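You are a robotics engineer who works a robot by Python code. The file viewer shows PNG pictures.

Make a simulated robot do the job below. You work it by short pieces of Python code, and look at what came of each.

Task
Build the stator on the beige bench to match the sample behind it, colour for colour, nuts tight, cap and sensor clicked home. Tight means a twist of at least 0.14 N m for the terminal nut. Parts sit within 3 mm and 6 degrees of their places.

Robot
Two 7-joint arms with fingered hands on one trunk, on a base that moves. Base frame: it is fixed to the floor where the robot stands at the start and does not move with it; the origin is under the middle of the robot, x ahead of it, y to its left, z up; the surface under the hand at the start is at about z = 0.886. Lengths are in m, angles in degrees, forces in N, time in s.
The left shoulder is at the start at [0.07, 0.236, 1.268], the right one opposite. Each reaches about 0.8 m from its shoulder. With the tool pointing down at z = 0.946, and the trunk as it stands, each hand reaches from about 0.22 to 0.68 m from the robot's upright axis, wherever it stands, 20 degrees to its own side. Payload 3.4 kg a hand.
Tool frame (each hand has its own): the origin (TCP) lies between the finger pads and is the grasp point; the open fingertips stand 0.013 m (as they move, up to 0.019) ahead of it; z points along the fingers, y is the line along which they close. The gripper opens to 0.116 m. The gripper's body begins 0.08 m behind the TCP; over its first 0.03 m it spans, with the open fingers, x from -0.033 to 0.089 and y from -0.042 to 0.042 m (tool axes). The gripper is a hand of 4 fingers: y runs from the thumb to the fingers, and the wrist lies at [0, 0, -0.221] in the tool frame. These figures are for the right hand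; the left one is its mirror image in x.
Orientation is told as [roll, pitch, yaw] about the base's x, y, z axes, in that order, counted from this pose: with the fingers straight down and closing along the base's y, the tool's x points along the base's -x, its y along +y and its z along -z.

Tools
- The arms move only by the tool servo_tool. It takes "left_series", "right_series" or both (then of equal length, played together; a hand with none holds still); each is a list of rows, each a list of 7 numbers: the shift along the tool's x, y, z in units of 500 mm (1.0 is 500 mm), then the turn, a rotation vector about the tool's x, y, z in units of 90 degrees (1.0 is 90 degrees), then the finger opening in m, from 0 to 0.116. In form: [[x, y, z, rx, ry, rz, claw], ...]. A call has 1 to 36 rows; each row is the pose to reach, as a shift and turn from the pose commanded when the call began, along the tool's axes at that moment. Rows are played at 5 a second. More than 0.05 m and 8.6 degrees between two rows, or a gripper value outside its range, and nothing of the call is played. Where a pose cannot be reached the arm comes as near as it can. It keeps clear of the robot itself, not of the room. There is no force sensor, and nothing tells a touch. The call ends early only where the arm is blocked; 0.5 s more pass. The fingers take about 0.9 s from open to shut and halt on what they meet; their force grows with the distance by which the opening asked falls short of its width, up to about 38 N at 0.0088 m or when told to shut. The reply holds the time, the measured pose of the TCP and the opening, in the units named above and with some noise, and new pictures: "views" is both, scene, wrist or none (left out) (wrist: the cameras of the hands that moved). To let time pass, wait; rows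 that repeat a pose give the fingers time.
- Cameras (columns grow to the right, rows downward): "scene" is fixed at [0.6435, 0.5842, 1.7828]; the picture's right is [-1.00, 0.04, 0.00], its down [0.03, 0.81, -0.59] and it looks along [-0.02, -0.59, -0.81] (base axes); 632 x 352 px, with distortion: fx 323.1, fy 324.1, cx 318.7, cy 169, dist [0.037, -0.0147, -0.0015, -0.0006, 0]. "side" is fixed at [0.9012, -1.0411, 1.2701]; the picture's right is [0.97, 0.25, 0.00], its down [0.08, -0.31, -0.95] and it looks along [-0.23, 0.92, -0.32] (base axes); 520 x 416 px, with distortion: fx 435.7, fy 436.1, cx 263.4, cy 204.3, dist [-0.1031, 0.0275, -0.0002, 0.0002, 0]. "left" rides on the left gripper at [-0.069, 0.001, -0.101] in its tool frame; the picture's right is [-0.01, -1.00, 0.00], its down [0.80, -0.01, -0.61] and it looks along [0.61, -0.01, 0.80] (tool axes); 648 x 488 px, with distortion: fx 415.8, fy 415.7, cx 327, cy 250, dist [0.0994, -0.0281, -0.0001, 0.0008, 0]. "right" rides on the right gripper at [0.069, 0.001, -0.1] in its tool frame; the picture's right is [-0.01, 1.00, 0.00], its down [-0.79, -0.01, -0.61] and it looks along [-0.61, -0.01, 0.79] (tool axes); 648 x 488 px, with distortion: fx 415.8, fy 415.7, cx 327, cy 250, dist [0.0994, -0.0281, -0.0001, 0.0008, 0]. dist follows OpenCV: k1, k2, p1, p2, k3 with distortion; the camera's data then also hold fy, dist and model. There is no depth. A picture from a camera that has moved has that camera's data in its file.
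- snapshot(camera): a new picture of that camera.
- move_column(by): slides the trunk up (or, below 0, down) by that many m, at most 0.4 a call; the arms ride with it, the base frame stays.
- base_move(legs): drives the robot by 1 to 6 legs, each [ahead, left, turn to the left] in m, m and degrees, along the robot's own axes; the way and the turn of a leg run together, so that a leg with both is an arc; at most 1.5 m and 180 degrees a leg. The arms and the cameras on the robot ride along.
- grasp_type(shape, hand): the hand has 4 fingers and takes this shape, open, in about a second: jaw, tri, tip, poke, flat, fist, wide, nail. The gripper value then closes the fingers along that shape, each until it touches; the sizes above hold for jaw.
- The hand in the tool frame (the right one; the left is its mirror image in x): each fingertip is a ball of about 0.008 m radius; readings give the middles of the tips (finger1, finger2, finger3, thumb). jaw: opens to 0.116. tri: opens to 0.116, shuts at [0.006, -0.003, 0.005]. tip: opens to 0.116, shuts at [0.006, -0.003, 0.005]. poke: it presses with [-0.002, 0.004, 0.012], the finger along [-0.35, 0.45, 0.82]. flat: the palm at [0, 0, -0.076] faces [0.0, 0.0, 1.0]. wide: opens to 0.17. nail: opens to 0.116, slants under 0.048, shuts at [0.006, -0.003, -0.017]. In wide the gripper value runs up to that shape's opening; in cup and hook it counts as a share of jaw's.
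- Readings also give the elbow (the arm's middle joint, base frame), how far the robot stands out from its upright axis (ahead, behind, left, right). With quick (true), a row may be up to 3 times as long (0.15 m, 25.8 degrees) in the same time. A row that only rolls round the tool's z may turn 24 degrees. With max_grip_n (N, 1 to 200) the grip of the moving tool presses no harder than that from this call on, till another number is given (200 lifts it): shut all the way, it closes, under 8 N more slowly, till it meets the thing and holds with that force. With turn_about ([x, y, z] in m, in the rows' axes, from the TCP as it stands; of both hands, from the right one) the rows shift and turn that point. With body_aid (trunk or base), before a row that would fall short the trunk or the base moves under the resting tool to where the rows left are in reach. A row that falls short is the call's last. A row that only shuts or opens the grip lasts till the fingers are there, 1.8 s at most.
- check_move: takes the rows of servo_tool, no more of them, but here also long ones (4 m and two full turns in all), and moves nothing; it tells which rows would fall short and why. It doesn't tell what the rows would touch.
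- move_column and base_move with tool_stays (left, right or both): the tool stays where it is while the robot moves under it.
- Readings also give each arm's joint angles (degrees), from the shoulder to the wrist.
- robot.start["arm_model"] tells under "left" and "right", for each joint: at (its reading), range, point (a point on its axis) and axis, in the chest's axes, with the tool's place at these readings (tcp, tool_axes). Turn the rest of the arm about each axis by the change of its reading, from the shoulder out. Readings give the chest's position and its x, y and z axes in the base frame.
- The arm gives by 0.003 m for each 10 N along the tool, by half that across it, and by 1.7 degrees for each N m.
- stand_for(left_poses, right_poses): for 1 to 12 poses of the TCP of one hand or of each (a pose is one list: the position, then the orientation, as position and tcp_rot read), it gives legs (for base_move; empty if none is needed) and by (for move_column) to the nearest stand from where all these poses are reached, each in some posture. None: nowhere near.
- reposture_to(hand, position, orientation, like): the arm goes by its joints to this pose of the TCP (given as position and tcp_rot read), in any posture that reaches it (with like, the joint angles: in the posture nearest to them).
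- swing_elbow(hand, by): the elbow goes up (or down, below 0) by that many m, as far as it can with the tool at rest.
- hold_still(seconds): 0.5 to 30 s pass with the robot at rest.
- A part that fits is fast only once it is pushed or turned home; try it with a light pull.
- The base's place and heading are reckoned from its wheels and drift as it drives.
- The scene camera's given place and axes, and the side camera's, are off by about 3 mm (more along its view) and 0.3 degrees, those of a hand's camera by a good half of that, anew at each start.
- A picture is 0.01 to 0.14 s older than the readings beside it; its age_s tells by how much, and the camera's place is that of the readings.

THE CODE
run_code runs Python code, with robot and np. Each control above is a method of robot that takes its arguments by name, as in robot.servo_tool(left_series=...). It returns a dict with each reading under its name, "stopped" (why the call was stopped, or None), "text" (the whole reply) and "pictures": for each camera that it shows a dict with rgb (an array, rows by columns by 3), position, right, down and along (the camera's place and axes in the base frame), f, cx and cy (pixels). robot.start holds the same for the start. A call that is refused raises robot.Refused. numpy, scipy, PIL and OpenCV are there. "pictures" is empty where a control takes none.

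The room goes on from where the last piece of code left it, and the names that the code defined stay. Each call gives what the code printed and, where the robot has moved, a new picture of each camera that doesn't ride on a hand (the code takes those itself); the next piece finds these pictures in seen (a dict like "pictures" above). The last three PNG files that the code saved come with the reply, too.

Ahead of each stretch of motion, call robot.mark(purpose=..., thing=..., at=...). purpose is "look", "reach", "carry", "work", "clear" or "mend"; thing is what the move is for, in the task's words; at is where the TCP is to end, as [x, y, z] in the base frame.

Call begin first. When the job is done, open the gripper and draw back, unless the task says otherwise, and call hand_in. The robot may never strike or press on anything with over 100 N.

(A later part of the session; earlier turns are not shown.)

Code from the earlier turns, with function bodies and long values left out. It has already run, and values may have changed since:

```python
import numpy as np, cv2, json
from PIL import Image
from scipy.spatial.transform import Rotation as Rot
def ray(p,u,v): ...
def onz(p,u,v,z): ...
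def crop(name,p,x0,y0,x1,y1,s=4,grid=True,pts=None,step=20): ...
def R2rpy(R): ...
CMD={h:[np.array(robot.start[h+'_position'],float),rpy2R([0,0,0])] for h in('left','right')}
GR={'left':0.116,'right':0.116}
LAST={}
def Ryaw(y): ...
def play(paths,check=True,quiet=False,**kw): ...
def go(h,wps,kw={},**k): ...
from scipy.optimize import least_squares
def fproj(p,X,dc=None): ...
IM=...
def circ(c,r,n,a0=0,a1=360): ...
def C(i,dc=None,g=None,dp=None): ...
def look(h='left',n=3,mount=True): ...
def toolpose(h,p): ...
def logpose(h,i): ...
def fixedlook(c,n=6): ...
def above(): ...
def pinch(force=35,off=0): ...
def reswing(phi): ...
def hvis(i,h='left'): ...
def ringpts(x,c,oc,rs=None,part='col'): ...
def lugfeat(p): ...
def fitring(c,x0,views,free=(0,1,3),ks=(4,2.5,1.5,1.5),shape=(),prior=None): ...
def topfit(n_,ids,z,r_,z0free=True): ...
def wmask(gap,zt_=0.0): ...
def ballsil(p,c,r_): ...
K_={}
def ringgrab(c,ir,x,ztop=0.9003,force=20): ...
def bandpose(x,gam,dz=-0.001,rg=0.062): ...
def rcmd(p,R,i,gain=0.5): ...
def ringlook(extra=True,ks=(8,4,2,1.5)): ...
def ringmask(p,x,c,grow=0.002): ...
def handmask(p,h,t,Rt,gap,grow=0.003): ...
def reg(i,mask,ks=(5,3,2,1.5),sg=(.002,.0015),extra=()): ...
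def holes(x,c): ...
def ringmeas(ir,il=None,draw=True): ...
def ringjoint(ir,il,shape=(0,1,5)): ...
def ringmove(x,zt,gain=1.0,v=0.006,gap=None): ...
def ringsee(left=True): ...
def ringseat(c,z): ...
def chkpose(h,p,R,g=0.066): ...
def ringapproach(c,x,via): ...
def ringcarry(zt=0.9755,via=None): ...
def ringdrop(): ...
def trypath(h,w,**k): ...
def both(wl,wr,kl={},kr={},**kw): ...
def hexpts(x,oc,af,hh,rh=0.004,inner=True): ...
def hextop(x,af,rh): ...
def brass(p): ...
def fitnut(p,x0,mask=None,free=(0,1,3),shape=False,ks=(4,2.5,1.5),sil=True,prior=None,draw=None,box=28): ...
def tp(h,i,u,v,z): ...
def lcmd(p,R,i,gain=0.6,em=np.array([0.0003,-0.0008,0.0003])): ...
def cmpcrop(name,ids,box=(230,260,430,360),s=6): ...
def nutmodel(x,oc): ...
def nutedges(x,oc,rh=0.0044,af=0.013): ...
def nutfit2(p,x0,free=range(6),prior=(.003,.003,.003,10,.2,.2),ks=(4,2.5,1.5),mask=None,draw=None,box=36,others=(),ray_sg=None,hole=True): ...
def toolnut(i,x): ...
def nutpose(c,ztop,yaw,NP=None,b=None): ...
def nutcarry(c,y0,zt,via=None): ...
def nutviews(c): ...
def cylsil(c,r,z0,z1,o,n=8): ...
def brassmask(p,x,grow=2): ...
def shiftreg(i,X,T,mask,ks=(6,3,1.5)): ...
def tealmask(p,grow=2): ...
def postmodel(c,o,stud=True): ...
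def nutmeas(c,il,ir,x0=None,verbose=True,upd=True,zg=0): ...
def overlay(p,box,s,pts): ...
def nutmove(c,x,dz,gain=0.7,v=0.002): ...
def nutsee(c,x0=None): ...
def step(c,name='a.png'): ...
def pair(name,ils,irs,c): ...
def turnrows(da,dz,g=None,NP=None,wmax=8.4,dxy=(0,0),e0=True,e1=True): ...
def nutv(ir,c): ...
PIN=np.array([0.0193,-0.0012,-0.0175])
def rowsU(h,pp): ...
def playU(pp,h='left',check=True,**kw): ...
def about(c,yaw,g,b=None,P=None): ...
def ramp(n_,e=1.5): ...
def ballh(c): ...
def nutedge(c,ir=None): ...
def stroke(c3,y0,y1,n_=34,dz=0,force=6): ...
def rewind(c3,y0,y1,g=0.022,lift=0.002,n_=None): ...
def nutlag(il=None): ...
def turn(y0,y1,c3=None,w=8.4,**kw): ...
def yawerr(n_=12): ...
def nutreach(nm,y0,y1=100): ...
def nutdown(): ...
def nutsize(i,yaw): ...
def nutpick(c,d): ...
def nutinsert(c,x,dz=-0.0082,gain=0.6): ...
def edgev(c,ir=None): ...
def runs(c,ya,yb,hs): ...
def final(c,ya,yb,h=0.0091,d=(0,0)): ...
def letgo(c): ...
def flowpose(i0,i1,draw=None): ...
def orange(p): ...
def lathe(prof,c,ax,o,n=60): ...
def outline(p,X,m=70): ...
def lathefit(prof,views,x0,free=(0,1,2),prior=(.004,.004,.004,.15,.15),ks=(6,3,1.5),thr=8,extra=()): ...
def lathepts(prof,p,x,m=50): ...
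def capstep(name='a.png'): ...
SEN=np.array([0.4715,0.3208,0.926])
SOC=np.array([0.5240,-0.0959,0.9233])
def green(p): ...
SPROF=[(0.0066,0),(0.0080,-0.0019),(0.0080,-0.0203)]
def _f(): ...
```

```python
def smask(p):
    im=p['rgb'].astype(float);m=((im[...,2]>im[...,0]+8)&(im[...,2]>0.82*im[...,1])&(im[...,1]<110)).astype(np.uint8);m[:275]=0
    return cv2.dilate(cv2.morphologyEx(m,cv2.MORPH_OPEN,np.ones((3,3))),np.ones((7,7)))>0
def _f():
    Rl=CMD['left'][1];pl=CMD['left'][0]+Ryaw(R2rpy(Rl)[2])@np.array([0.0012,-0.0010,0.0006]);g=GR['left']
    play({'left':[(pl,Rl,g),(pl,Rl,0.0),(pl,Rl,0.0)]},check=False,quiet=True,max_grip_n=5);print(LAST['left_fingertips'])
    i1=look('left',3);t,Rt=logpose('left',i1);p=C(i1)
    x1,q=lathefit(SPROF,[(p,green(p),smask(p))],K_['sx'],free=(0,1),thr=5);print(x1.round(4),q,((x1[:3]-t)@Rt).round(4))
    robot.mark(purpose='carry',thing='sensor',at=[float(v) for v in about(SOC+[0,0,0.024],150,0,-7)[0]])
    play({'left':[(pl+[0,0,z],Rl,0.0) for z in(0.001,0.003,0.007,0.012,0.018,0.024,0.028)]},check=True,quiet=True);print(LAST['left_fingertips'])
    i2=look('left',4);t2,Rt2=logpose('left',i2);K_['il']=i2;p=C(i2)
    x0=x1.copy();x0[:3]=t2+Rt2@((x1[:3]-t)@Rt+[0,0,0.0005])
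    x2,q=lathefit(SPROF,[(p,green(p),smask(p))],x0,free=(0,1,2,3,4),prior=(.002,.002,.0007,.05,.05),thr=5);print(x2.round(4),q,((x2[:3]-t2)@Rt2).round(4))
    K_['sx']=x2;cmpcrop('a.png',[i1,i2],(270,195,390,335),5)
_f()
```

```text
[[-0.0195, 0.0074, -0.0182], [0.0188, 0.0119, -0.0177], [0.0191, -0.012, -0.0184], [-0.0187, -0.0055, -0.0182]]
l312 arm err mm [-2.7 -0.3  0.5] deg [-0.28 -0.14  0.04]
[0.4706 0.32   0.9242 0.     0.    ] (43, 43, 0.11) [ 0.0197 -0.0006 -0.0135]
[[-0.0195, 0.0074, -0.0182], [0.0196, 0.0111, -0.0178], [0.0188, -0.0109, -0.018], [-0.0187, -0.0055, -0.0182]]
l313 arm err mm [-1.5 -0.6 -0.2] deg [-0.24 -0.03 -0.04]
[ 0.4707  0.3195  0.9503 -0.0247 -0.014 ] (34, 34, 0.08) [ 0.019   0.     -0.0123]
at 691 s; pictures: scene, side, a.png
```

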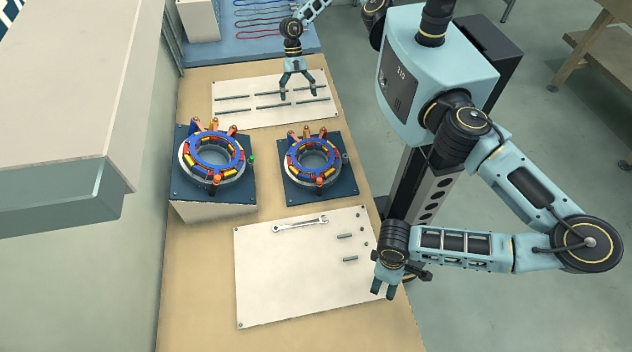

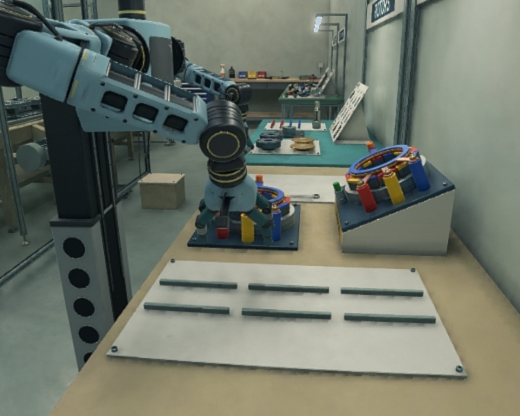

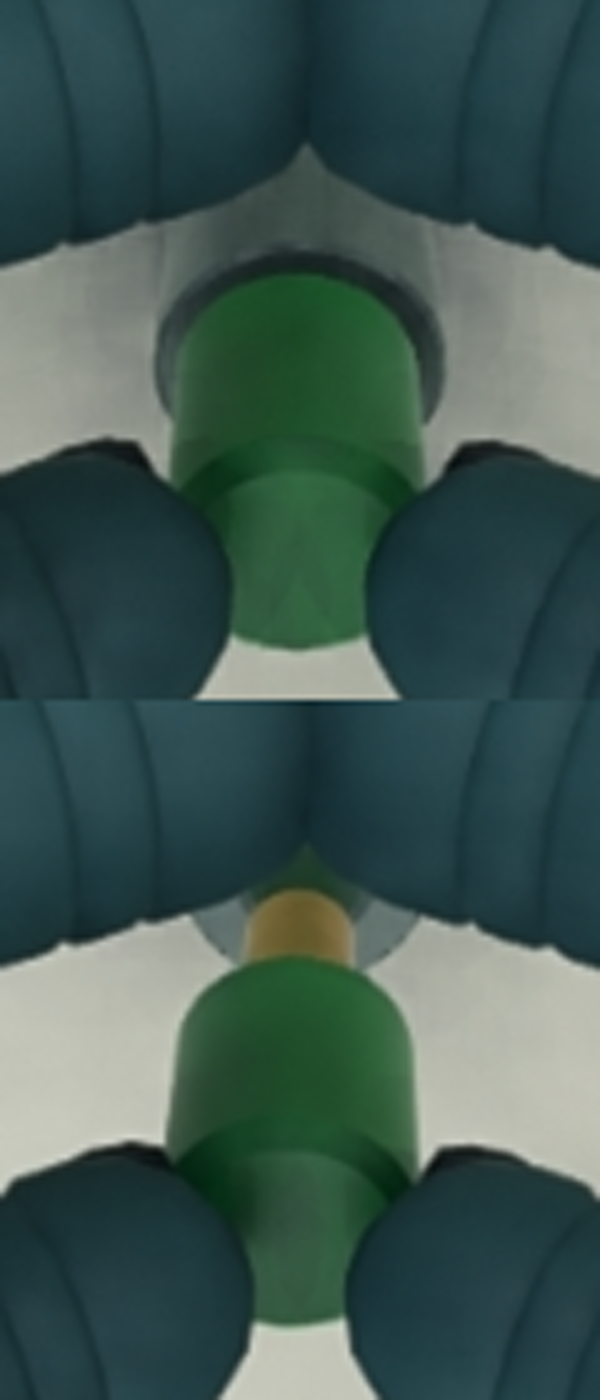

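```python
def _f():
    a=K_['il'];i1=look('left',4);r=robot.hold_still(seconds=1.0);i2=look('left',6);K_['il']=i2
    for i in('l312',a,i1,i2):
        p=C(i);g=green(p);col_=g[:,327:333].mean(1);lum_=p['rgb'].astype(float).sum(2)
        v=np.arange(240,335);c=col_[v];th=0.5*c.max();on=np.where(c>th)[0]
        e0=v[on[0]]-(c[on[0]]-th)/(c[on[0]]-c[on[0]-1]);e1=v[on[-1]]+(c[on[-1]]-th)/(c[on[-1]]-c[on[-1]+1]);print(i,round(e0,2),round(e1,2))
    cmpcrop('a.png',[a,i2],(285,270,375,330),11);print(r['left_fingertips'],r['clock'])
_f()
```

```text
l312 249.04 324.28
l313 245.05 319.82
l314 244.8 318.71
l315 244.83 318.77
[[-0.0195, 0.0074, -0.0182], [0.0187, 0.0102, -0.0182], [0.019, -0.0093, -0.0177], [-0.0187, -0.0055, -0.0182]] 692.0
at 692 s; pictures: scene, side, a.png
```

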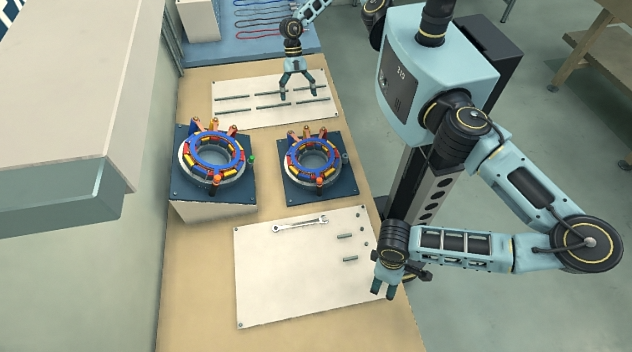

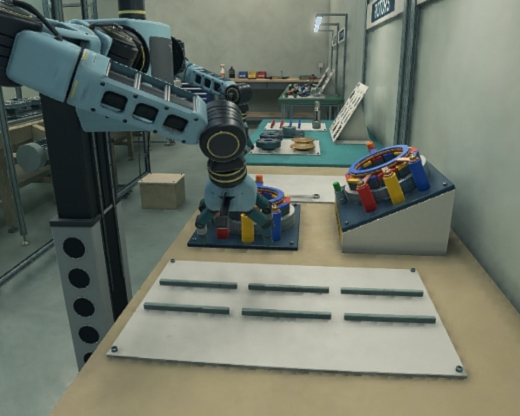

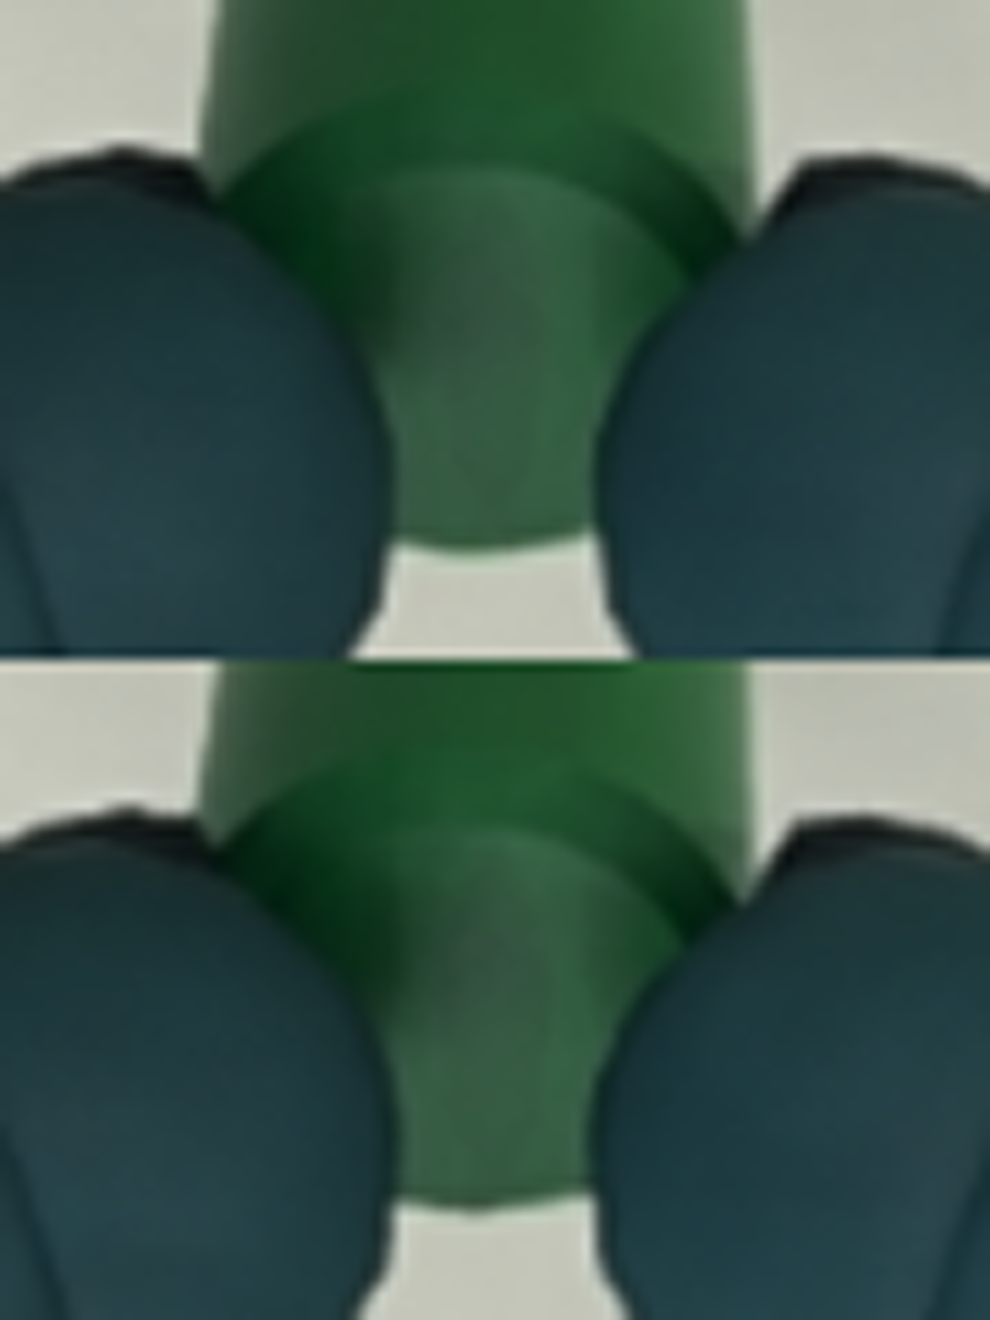

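```python
def sedges(i):
    p=C(i);c=green(p)[:,327:333].mean(1);v=np.arange(236,335);c=c[v];th=0.5*np.percentile(c,80);on=np.where(c>th)[0]
    return round(v[on[0]]-(c[on[0]]-th)/(c[on[0]]-c[on[0]-1]),2),round(v[on[-1]]+(c[on[-1]]-th)/(c[on[-1]]-c[on[-1]+1]),2)
def _f():
    Rl=CMD['left'][1];pl=CMD['left'][0]-[0,0,0.028]
    robot.mark(purpose='mend',thing='sensor',at=[float(v) for v in pl])
    play({'left':[(pl+[0,0,z],Rl,0.0) for z in(0.026,0.023,0.019,0.015,0.011,0.007,0.004,0.0025,0.002)]},check=False,quiet=True)
    i0=look('left',3);logpose('left',i0)
    play({'left':[(pl+[0,0,0.002],Rl,0.020),(pl+[0,0,0.0002],Rl,0.020),(pl+[0,0,0.0002],Rl,0.020)]},check=False,quiet=True)
    i1=look('left',4);t,Rt=logpose('left',i1);p=C(i1);K_['il']=i1
    x1,q=lathefit(SPROF,[(p,green(p),smask(p))],[0.4706,0.3200,0.9242,0,0],free=(0,1,2),thr=5);print(x1.round(4),q,((x1[:3]-t)@Rt).round(4),sedges(i1),sedges('l312'));K_['sx']=x1
    cmpcrop('a.png',[i0,i1],(270,225,390,335),6)
_f()
```

```text
l316 arm err mm [-1.5 -0.3  0.6] deg [-0.17 -0.01 -0.07]
l317 arm err mm [-0.6  0.3  0.2] deg [-0.2  -0.07 -0.06]
[0.4718 0.3207 0.9244 0.     0.    ] (70, 70, 0.13) [ 0.0189 -0.0003 -0.0138] (np.float64(248.0), np.float64(323.65)) (np.float64(248.86), np.float64(324.49))
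at 696 s; pictures: scene, side, a.png
```

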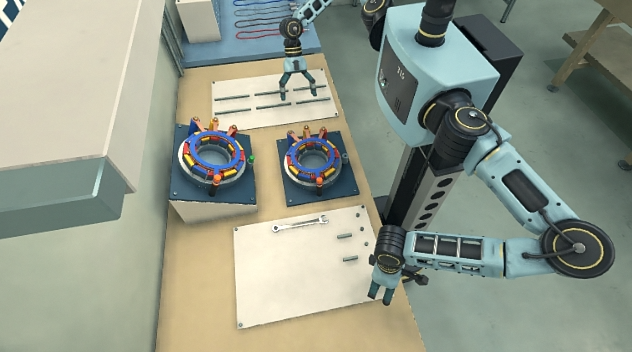

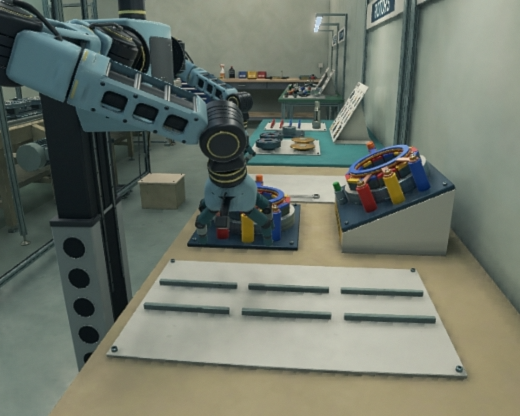

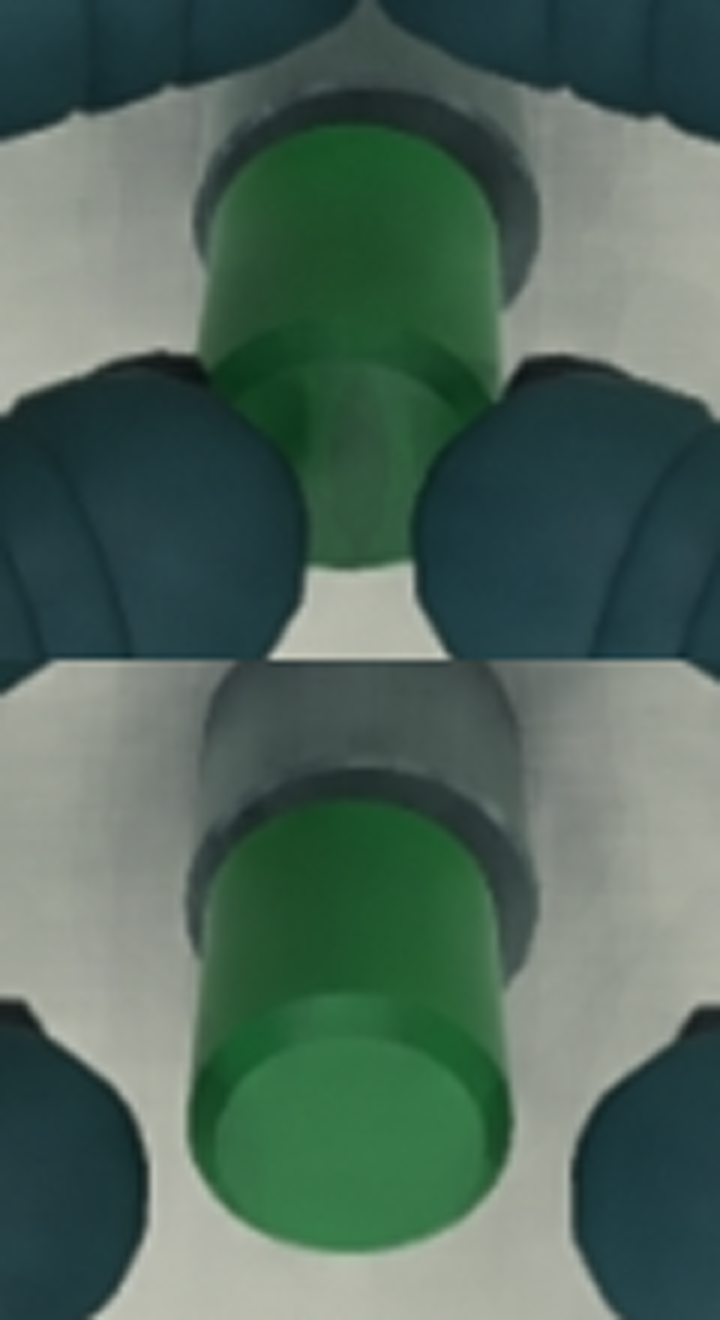

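```python
def ballgap(i):
    im=C(i)['rgb'].astype(float);f=(im[308:314,:,1]-im[308:314,:,2]).mean(0);u=np.arange(305,356);c=f[u];th=0.5*(c.max()+min(c[0],c[-1]));on=np.where(c>th)[0]
    a=u[on[0]]-(c[on[0]]-th)/(c[on[0]]-c[on[0]-1]);b=u[on[-1]]+(c[on[-1]]-th)/(c[on[-1]]-c[on[-1]+1]);return round(b-a,1),round((a+b)/2,1)
def _f():
    Rl=CMD['left'][1];pl=CMD['left'][0]+Ryaw(R2rpy(Rl)[2])@np.array([0.0,0.0002,0.0])
    play({'left':[(pl,Rl,0.0),(pl,Rl,0.0),(pl,Rl,0.0)]},check=False,quiet=True,max_grip_n=14);print(LAST['left_fingertips'])
    i1=look('left',3);logpose('left',i1)
    robot.mark(purpose='carry',thing='sensor',at=[float(v) for v in about(SOC+[0,0,0.024],150,0,-7)[0]])
    play({'left':[(pl+[0,0,z],Rl,0.0) for z in(0.0005,0.001,0.0017,0.0026,0.004,0.006)]},check=False,quiet=True);print(LAST['left_fingertips'])
    i2=look('left',4);logpose('left',i2);K_['il']=i2
    for i in('l312','l315',i1,i2): print(i,sedges(i),ballgap(i))
    cmpcrop('a.png',[i1,i2],(270,225,390,335),6)
_f()
```

```text
[[-0.0191, 0.0058, -0.0179], [0.0189, 0.0095, -0.0178], [0.0189, -0.011, -0.0181], [-0.019, -0.0061, -0.0181]]
l318 arm err mm [-0.9 -1.7  0.3] deg [-0.2  -0.05 -0.06]
[[-0.0188, 0.0046, -0.0188], [0.0189, 0.0095, -0.0178], [0.0184, -0.0108, -0.0174], [-0.0188, -0.0053, -0.0191]]
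l319 arm err mm [-2.3 -1.4 -0.7] deg [-0.19 -0.02  0.01]
l312 (np.float64(248.86), np.float64(324.49)) (np.float64(26.7), np.float64(329.4))
l315 (np.float64(244.4), np.float64(319.23)) (np.float64(17.8), np.float64(329.5))
l318 (np.float64(245.17), np.float64(320.75)) (np.float64(18.2), np.float64(331.2))
l319 (np.float64(243.97), np.float64(320.14)) (np.float64(17.5), np.float64(332.3))
at 699 s; pictures: scene, side, a.png
```

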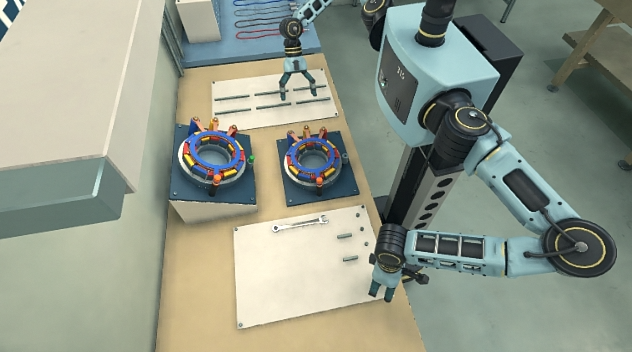

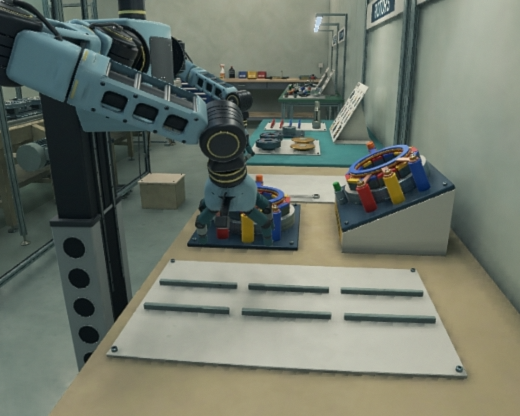

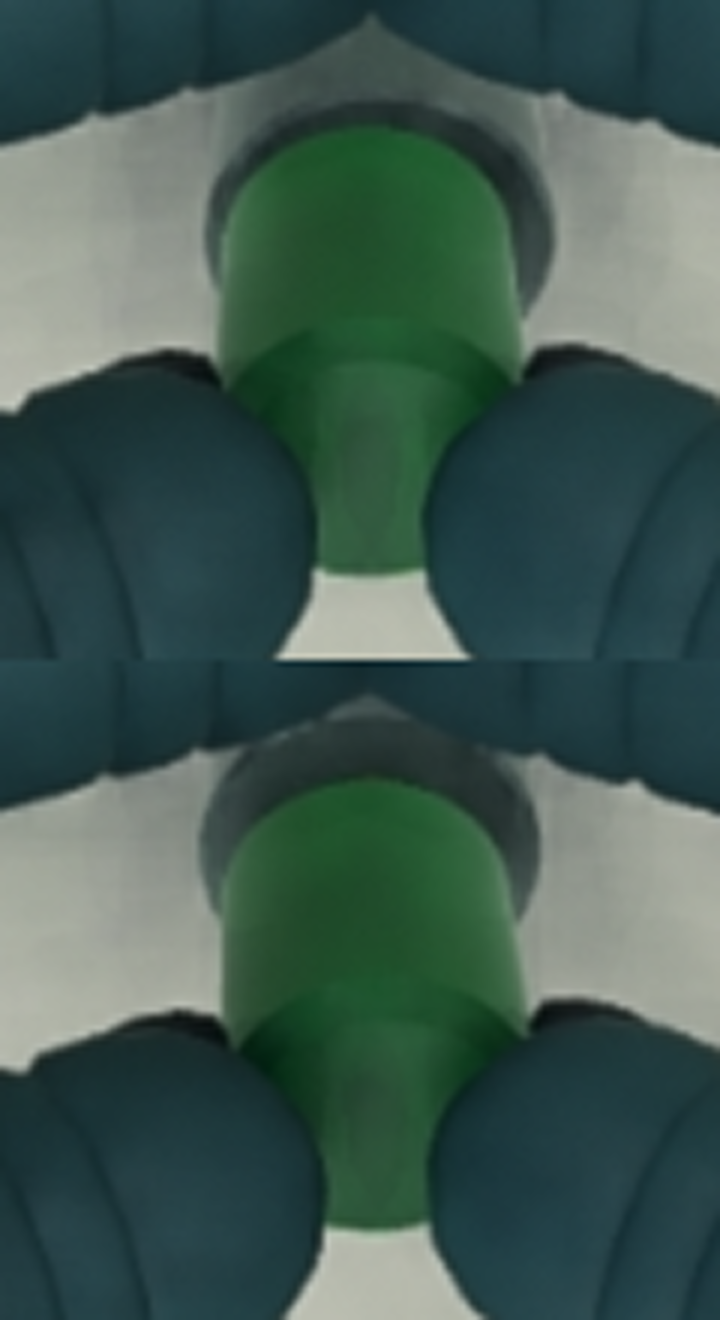

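```python
def _f():
    Rl=CMD['left'][1];pl=CMD['left'][0]-[0,0,0.006];a=K_['il']
    play({'left':[(pl+[0,0,z],Rl,0.0) for z in(0.008,0.012,0.017,0.022,0.026,0.028)]},check=False,quiet=True);print(LAST['left_fingertips'])
    i2=look('left',4);t,Rt=logpose('left',i2);K_['il']=i2;p=C(i2)
    for i in(a,i2): print(i,sedges(i),ballgap(i))
    x2,q=lathefit(SPROF,[(p,green(p),smask(p))],[*(t+Rt@[0.0185,-0.0015,-0.0127]),0,0],free=(0,1,2,3,4),prior=(.002,.002,.0005,.05,.05),thr=5);print(x2.round(4),q,((x2[:3]-t)@Rt).round(4));K_['sx']=x2
    cmpcrop('a.png',[a,i2],(270,215,390,335),6)
    c0=CMD['left'][0]+CMD['left'][1]@PIN
    def W_(L): return [(*about(cc,150,0,-7)[:2],None,v) for cc,v in L]
    for mid in([(0.55,0.28,0.975),(0.58,0.14,0.985),(0.545,-0.01,0.995)],[(0.56,0.28,0.975),(0.595,0.14,0.985),(0.555,-0.01,0.995)]):
        trypath('left',W_([([c0[0]+0.005,c0[1],0.968],0.02)]+[(m,0.03) for m in mid]+[([SOC[0],SOC[1],0.99],0.025),([SOC[0],SOC[1],0.97],0.01)]),blend=0.04,ease=2)
_f()
```

```text
[[-0.0188, 0.0046, -0.0188], [0.0194, 0.0087, -0.0181], [0.0184, -0.0108, -0.0174], [-0.0188, -0.0053, -0.0191]]
l320 arm err mm [-0.3  0.5  0.4] deg [-0.25 -0.15 -0.15]
l319 (np.float64(243.97), np.float64(320.14)) (np.float64(17.5), np.float64(332.3))
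l320 (np.float64(243.51), np.float64(319.48)) (np.float64(17.2), np.float64(332.5))
[0.4722 0.3222 0.9514 0.0026 0.0399] (36, 36, 0.08) [ 0.0184 -0.0018 -0.0125]
21 every row is in reach
21 every row is in reach
at 701 s; pictures: scene, side, a.png
```

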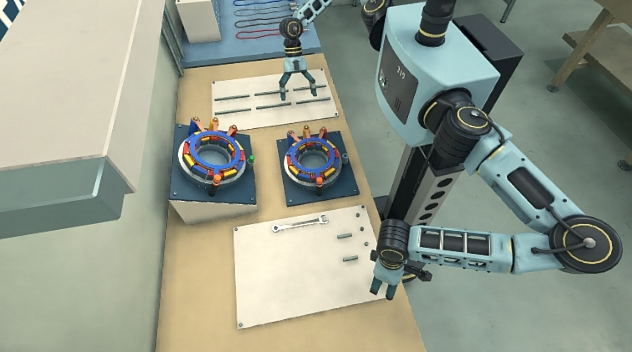

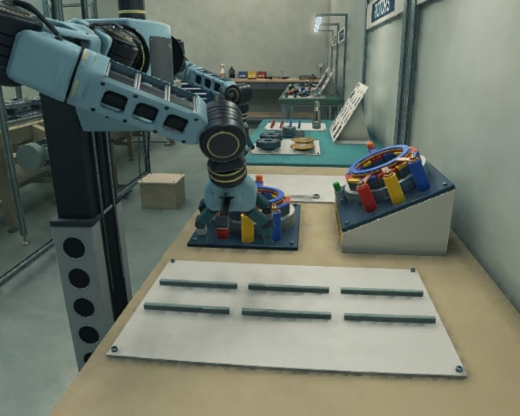

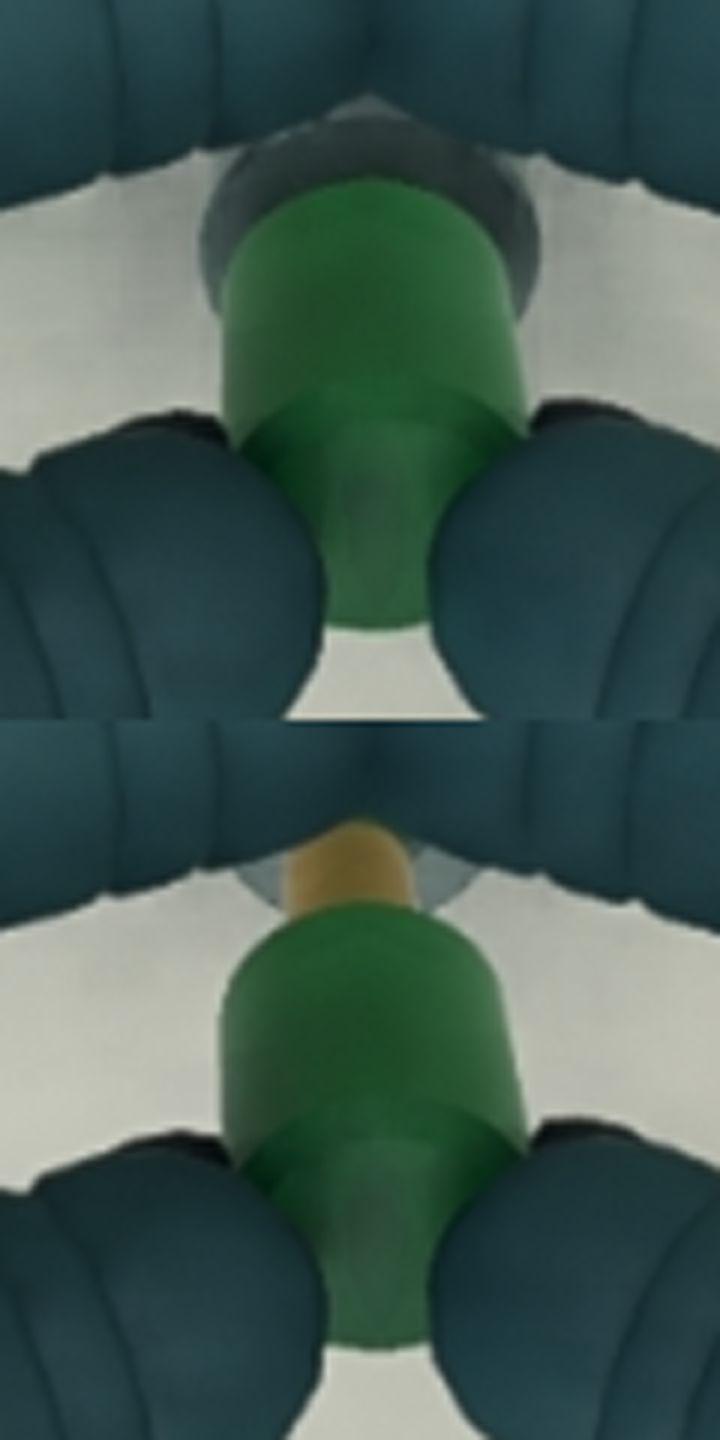

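```python
def _f():
    a=K_['il'];i1=look('left',6);r=robot.hold_still(seconds=1.5);i2=look('left',6);K_['il']=i2
    for i in(a,i1,i2): print(i,sedges(i),ballgap(i))
    cmpcrop('a.png',[a,i2],(285,265,375,330),10);print(r['left_fingertips'],r['clock'])
_f()
```

```text
l320 (np.float64(243.51), np.float64(319.48)) (np.float64(17.2), np.float64(332.5))
l321 (np.float64(243.5), np.float64(319.45)) (np.float64(17.2), np.float64(332.4))
l322 (np.float64(243.42), np.float64(319.57)) (np.float64(17.2), np.float64(332.4))
[[-0.0188, 0.0046, -0.0188], [0.0194, 0.0087, -0.0181], [0.0184, -0.0108, -0.0174], [-0.0188, -0.0053, -0.0191]] 702.2
at 702 s; pictures: scene, side, a.png
```

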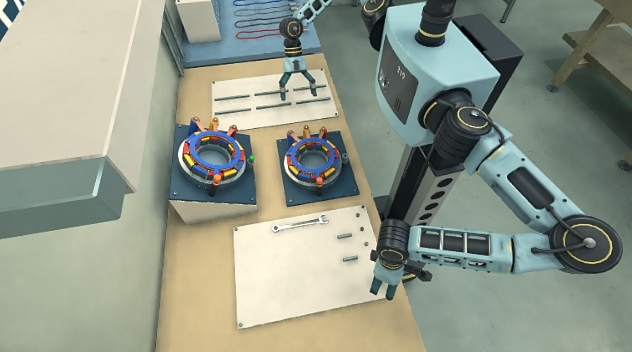

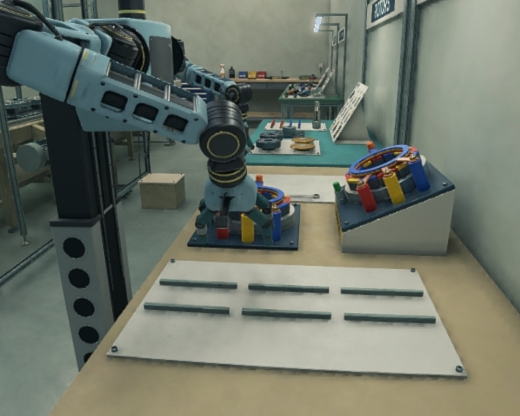

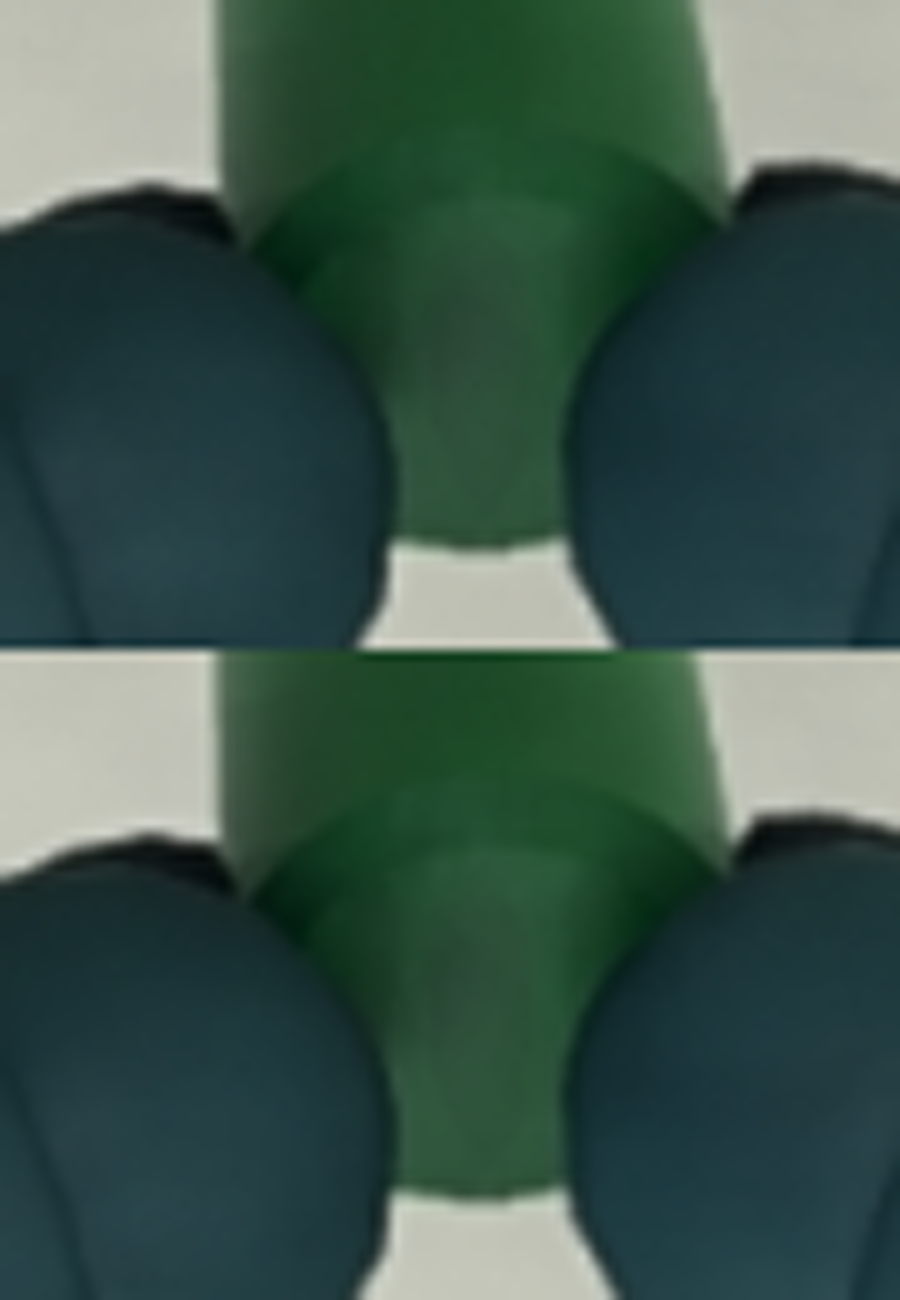

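```python
def _f():
    t,Rt=toolpose('left',IM['l320'][1]);x=K_['sx'];SP=(x[:3]-t)@Rt;ax=np.array([x[3],x[4],1.0]);ax/=np.linalg.norm(ax);K_['SP']=SP;K_['SA']=ax@Rt
    Rf=Rot.from_rotvec(0.85*np.cross(ax,[0,0,1])).as_matrix()@CMD['left'][1];R1=CMD['left'][1];c0=CMD['left'][0]+R1@SP;em=np.array([-0.0015,-0.0005,0.0015])
    L=[([c0[0]+0.005,c0[1],0.963],R1,0.018),((0.55,0.28,0.971),R1,0.028),((0.582,0.14,0.98),Rf,0.028),((0.546,-0.01,0.99),Rf,0.028),([SOC[0],SOC[1],0.985],Rf,0.022),([SOC[0],SOC[1],0.965],Rf,0.008)]
    W=[(np.array(c)-(em if k>3 else 0)-Rk@SP,Rk,None,v) for k,(c,Rk,v) in enumerate(L)]
    robot.mark(purpose='carry',thing='sensor',at=[float(v) for v in W[-1][0]-[0,0,0.02]])
    go('left',W,blend=0.04,ease=2.5,kw=dict(quiet=True));print(LAST['left_joint angles'],LAST['left_fingertips'])
    il=look('left',4);ir=look('right',6);logpose('left',il);K_['il']=il;K_['i']=ir;print(sedges(il),ballgap(il))
    crop('a.png',C(il),270,200,390,335,7,step=10);crop('b.png',C(ir),415,295,490,380,12,step=10)
_f()
```

```text
[83.4, 3.1, -106.3, 120.8, -97.0, 82.8, 166.8] [[-0.0188, 0.0046, -0.0188], [0.0194, 0.0087, -0.0181], [0.0184, -0.0108, -0.0174], [-0.0188, -0.0053, -0.0191]]
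l323 arm err mm [-0.4 -0.8  0.8] deg [-0.25 -0.03  0.1 ]
(np.float64(243.62), np.float64(319.98)) (np.float64(17.1), np.float64(332.4))
at 708 s; pictures: scene, side, a.png, b.png
```

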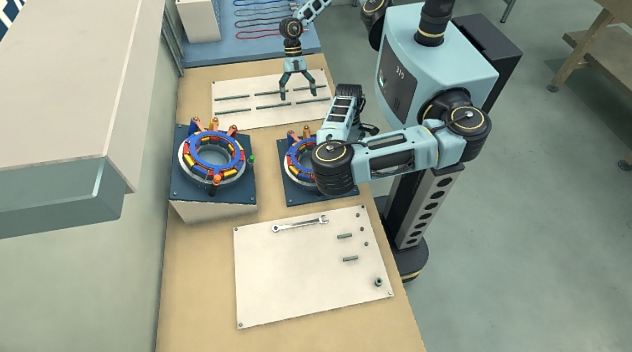

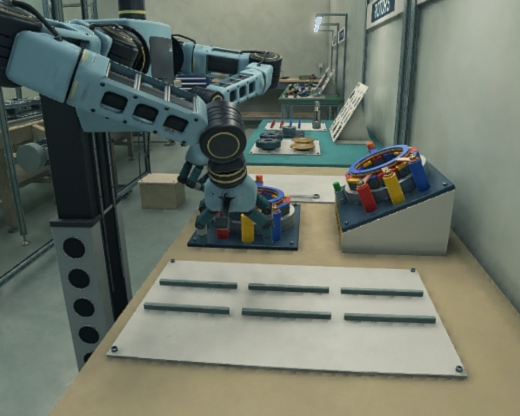

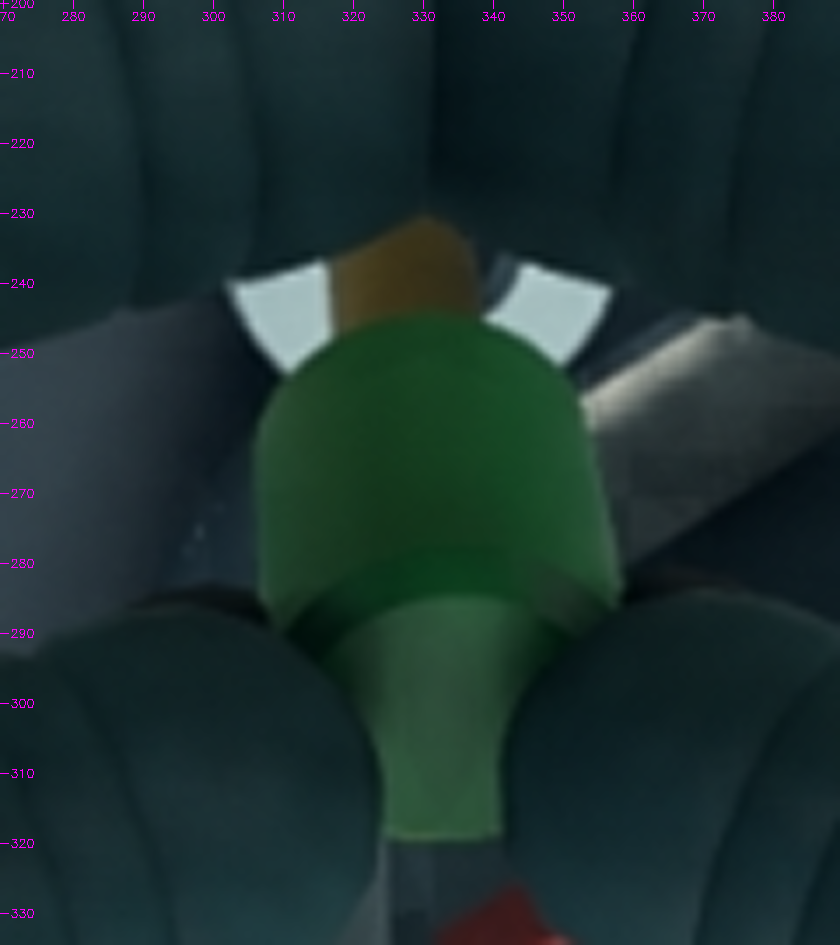

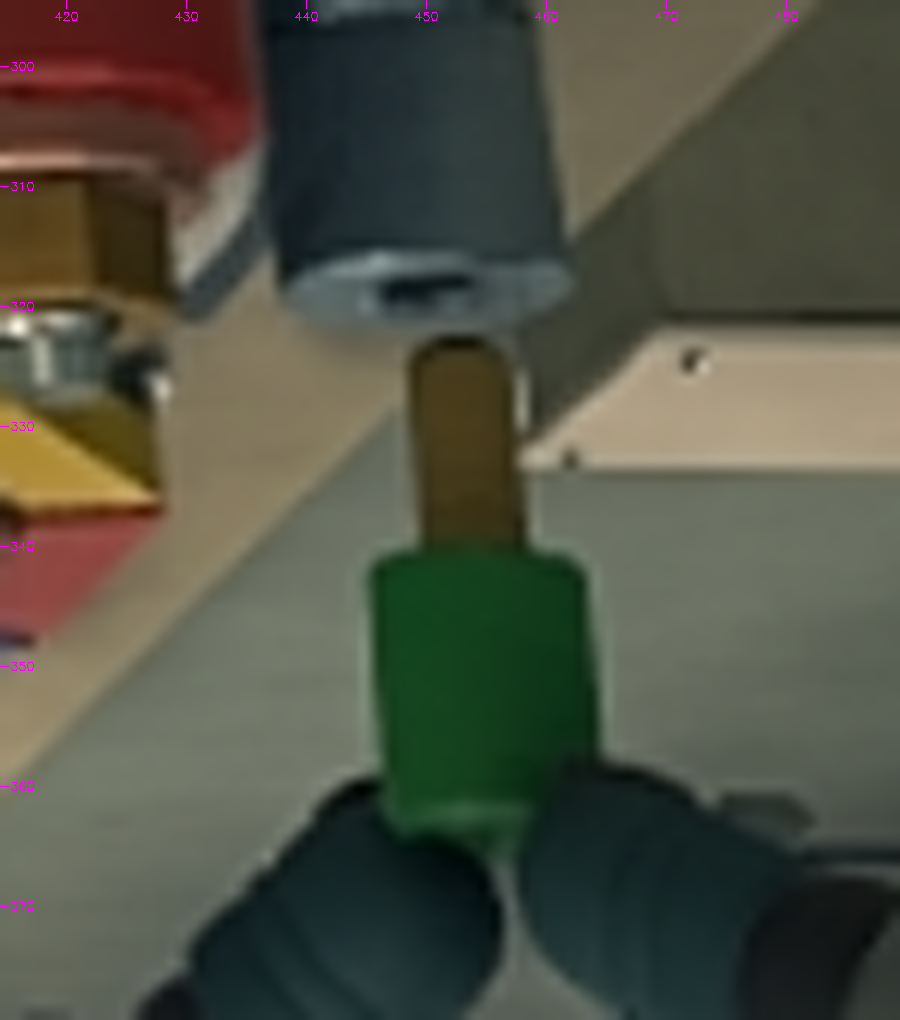

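```python
def _f():
    il,ir=K_['il'],K_['i'];pl,pr=C(il),C(ir);t,Rt=toolpose('left',IM[il][1])
    rim=[(302.2,240.5),(304,245),(307.5,249.7),(310.7,253),(357,241),(354.5,246),(351.5,249.7),(349.3,251.5)]
    P=np.array([onz(pl,u,v,SOC[2])[:2] for u,v in rim]);s=least_squares(lambda x:np.append((np.linalg.norm(P-x[:2],axis=1)-x[2])*1000,(x[2]-0.011)*500),[*SOC[:2],0.011]);sl=np.array([*s.x[:2],SOC[2]]);print('socket L',s.x.round(4),s.fun.round(2))
    x,q=lathefit(SPROF,[(pl,green(pl),smask(pl))],[*(t+Rt@K_['SP']),0,0],free=(0,1,2,3,4),prior=(.002,.002,.0005,.04,.04),thr=4);print(x.round(4),q);ax=np.array([x[3],x[4],1])
    tip=x[:3]-0.0365*ax;print('L: top',((x[:3]-sl)*1000).round(1),'tip',((tip-sl)*1000).round(1),fproj(pl,tip+0.008*ax))
    def lat(p,X):
        d=X-p['position'];u=np.array([d[1],-d[0]]);return u/np.linalg.norm(u)
    sr=onz(pr,450.0,318.7,SOC[2]);print('socket R',sr.round(4))
    def side(p,u,v,ref):
        o,d=ray(p,u,v);n=np.array([d[1],-d[0]]);n/=np.linalg.norm(n);k=((ref-o)[:2]@d[:2])/(d[:2]@d[:2]);return n,float(n@(o-ref)[:2]),(o+k*d)[2]
    for nm,R_,L_ in(('tip',(452.7,324.5),(327.4,238)),('head bottom',(454.2,341.9),(329.5,262)),('head top',(456.0,362.5),(332.4,300))):
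        a,b,z=side(pr,*R_,sr);c,d,_=side(pl,*L_,sl);print(nm,(np.linalg.solve(np.array([a,c]),[b,d])*1000).round(2),'z',round(z,4))
_f()
```

```text
socket L [ 0.5243 -0.0951  0.0109] [-0.05 -0.   -0.03  0.09  0.01  0.03  0.01 -0.07 -0.05]
[ 0.5252 -0.0956  0.9648  0.032   0.0251] (28, 28, 0.18)
L: top [ 0.9 -0.5 41.5] tip [-0.3 -1.4  5. ] [[328.14734331 252.52905385]]
socket R [ 0.5217 -0.0928  0.9233]
tip [-1.76 -0.27] z 0.9289
head bottom [-0.8  -0.54] z 0.9451
head top [ 0.37 -1.  ] z 0.9634
at 708 s; pictures: none, as the robot has not moved
```

```python
def senstep(name='a.png'):
    a,b=K_['il'],K_['i'];il=look('left',4);ir=look('right',6);t,Rt=logpose('left',il);K_['il']=il;K_['i']=ir;rows=[]
    for i,j in((a,b),(il,ir)): rows.append(np.concatenate([overlay(IM[i][1],(276,222,386,334),6,None),overlay(IM[j][1],(423,308,483,364),12,None)],1))
    Image.fromarray(np.clip(np.concatenate(rows,0).astype(float)*1.5,0,255).astype(np.uint8)).save(name);print(LAST['left_fingertips'],'ball',(t+Rt@PIN).round(4),sedges(il),ballgap(il))
    f=green(C(ir));print('green column',[(v,int(f[v,447:455].mean())) for v in range(312,345)])
def _f():
    p0,Rs=CMD['left'];tip=p0+Rs@K_['SP']-[0,0,0.036];ax=np.array([0.058,-0.015,1]);Q=Rot.from_rotvec(0.85*np.cross(ax,[0,0,1])).as_matrix()
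    p1=tip+np.array([0.0016,0.0004,-0.0035])+Q@(p0-tip);R1=Q@Rs
    go('left',[(p1,R1,None,0.0015)],w=1.0,kw=dict(quiet=True));senstep()
_f()
```

```text
l325 arm err mm [-2.1 -1.1  2.9] deg [0.04 0.   0.04]
[[-0.0188, 0.0046, -0.0188], [0.0194, 0.0087, -0.0181], [0.0184, -0.0108, -0.0174], [-0.0188, -0.0053, -0.0191]] ball [ 0.524  -0.097   0.9677] (np.float64(243.4), np.float64(319.96)) (np.float64(17.0), np.float64(332.4))
green column [(312, 5), (313, 5), (314, 5), (315, 6), (316, 6), (317, 6), (318, 5), (319, 5), (320, 5), (321, 7), (322, 7), (323, 8), (324, 8), (325, 8), (326, 9), (327, 8), (328, 8), (329, 9), (330, 9), (331, 9), (332, 8), (333, 8), (334, 8), (335, 8), (336, 12), (337, 19), (338, 30), (339, 36), (340, 38), (341, 39), (342, 38), (343, 39), (344, 39)]
at 709 s; pictures: scene, side, a.png
```

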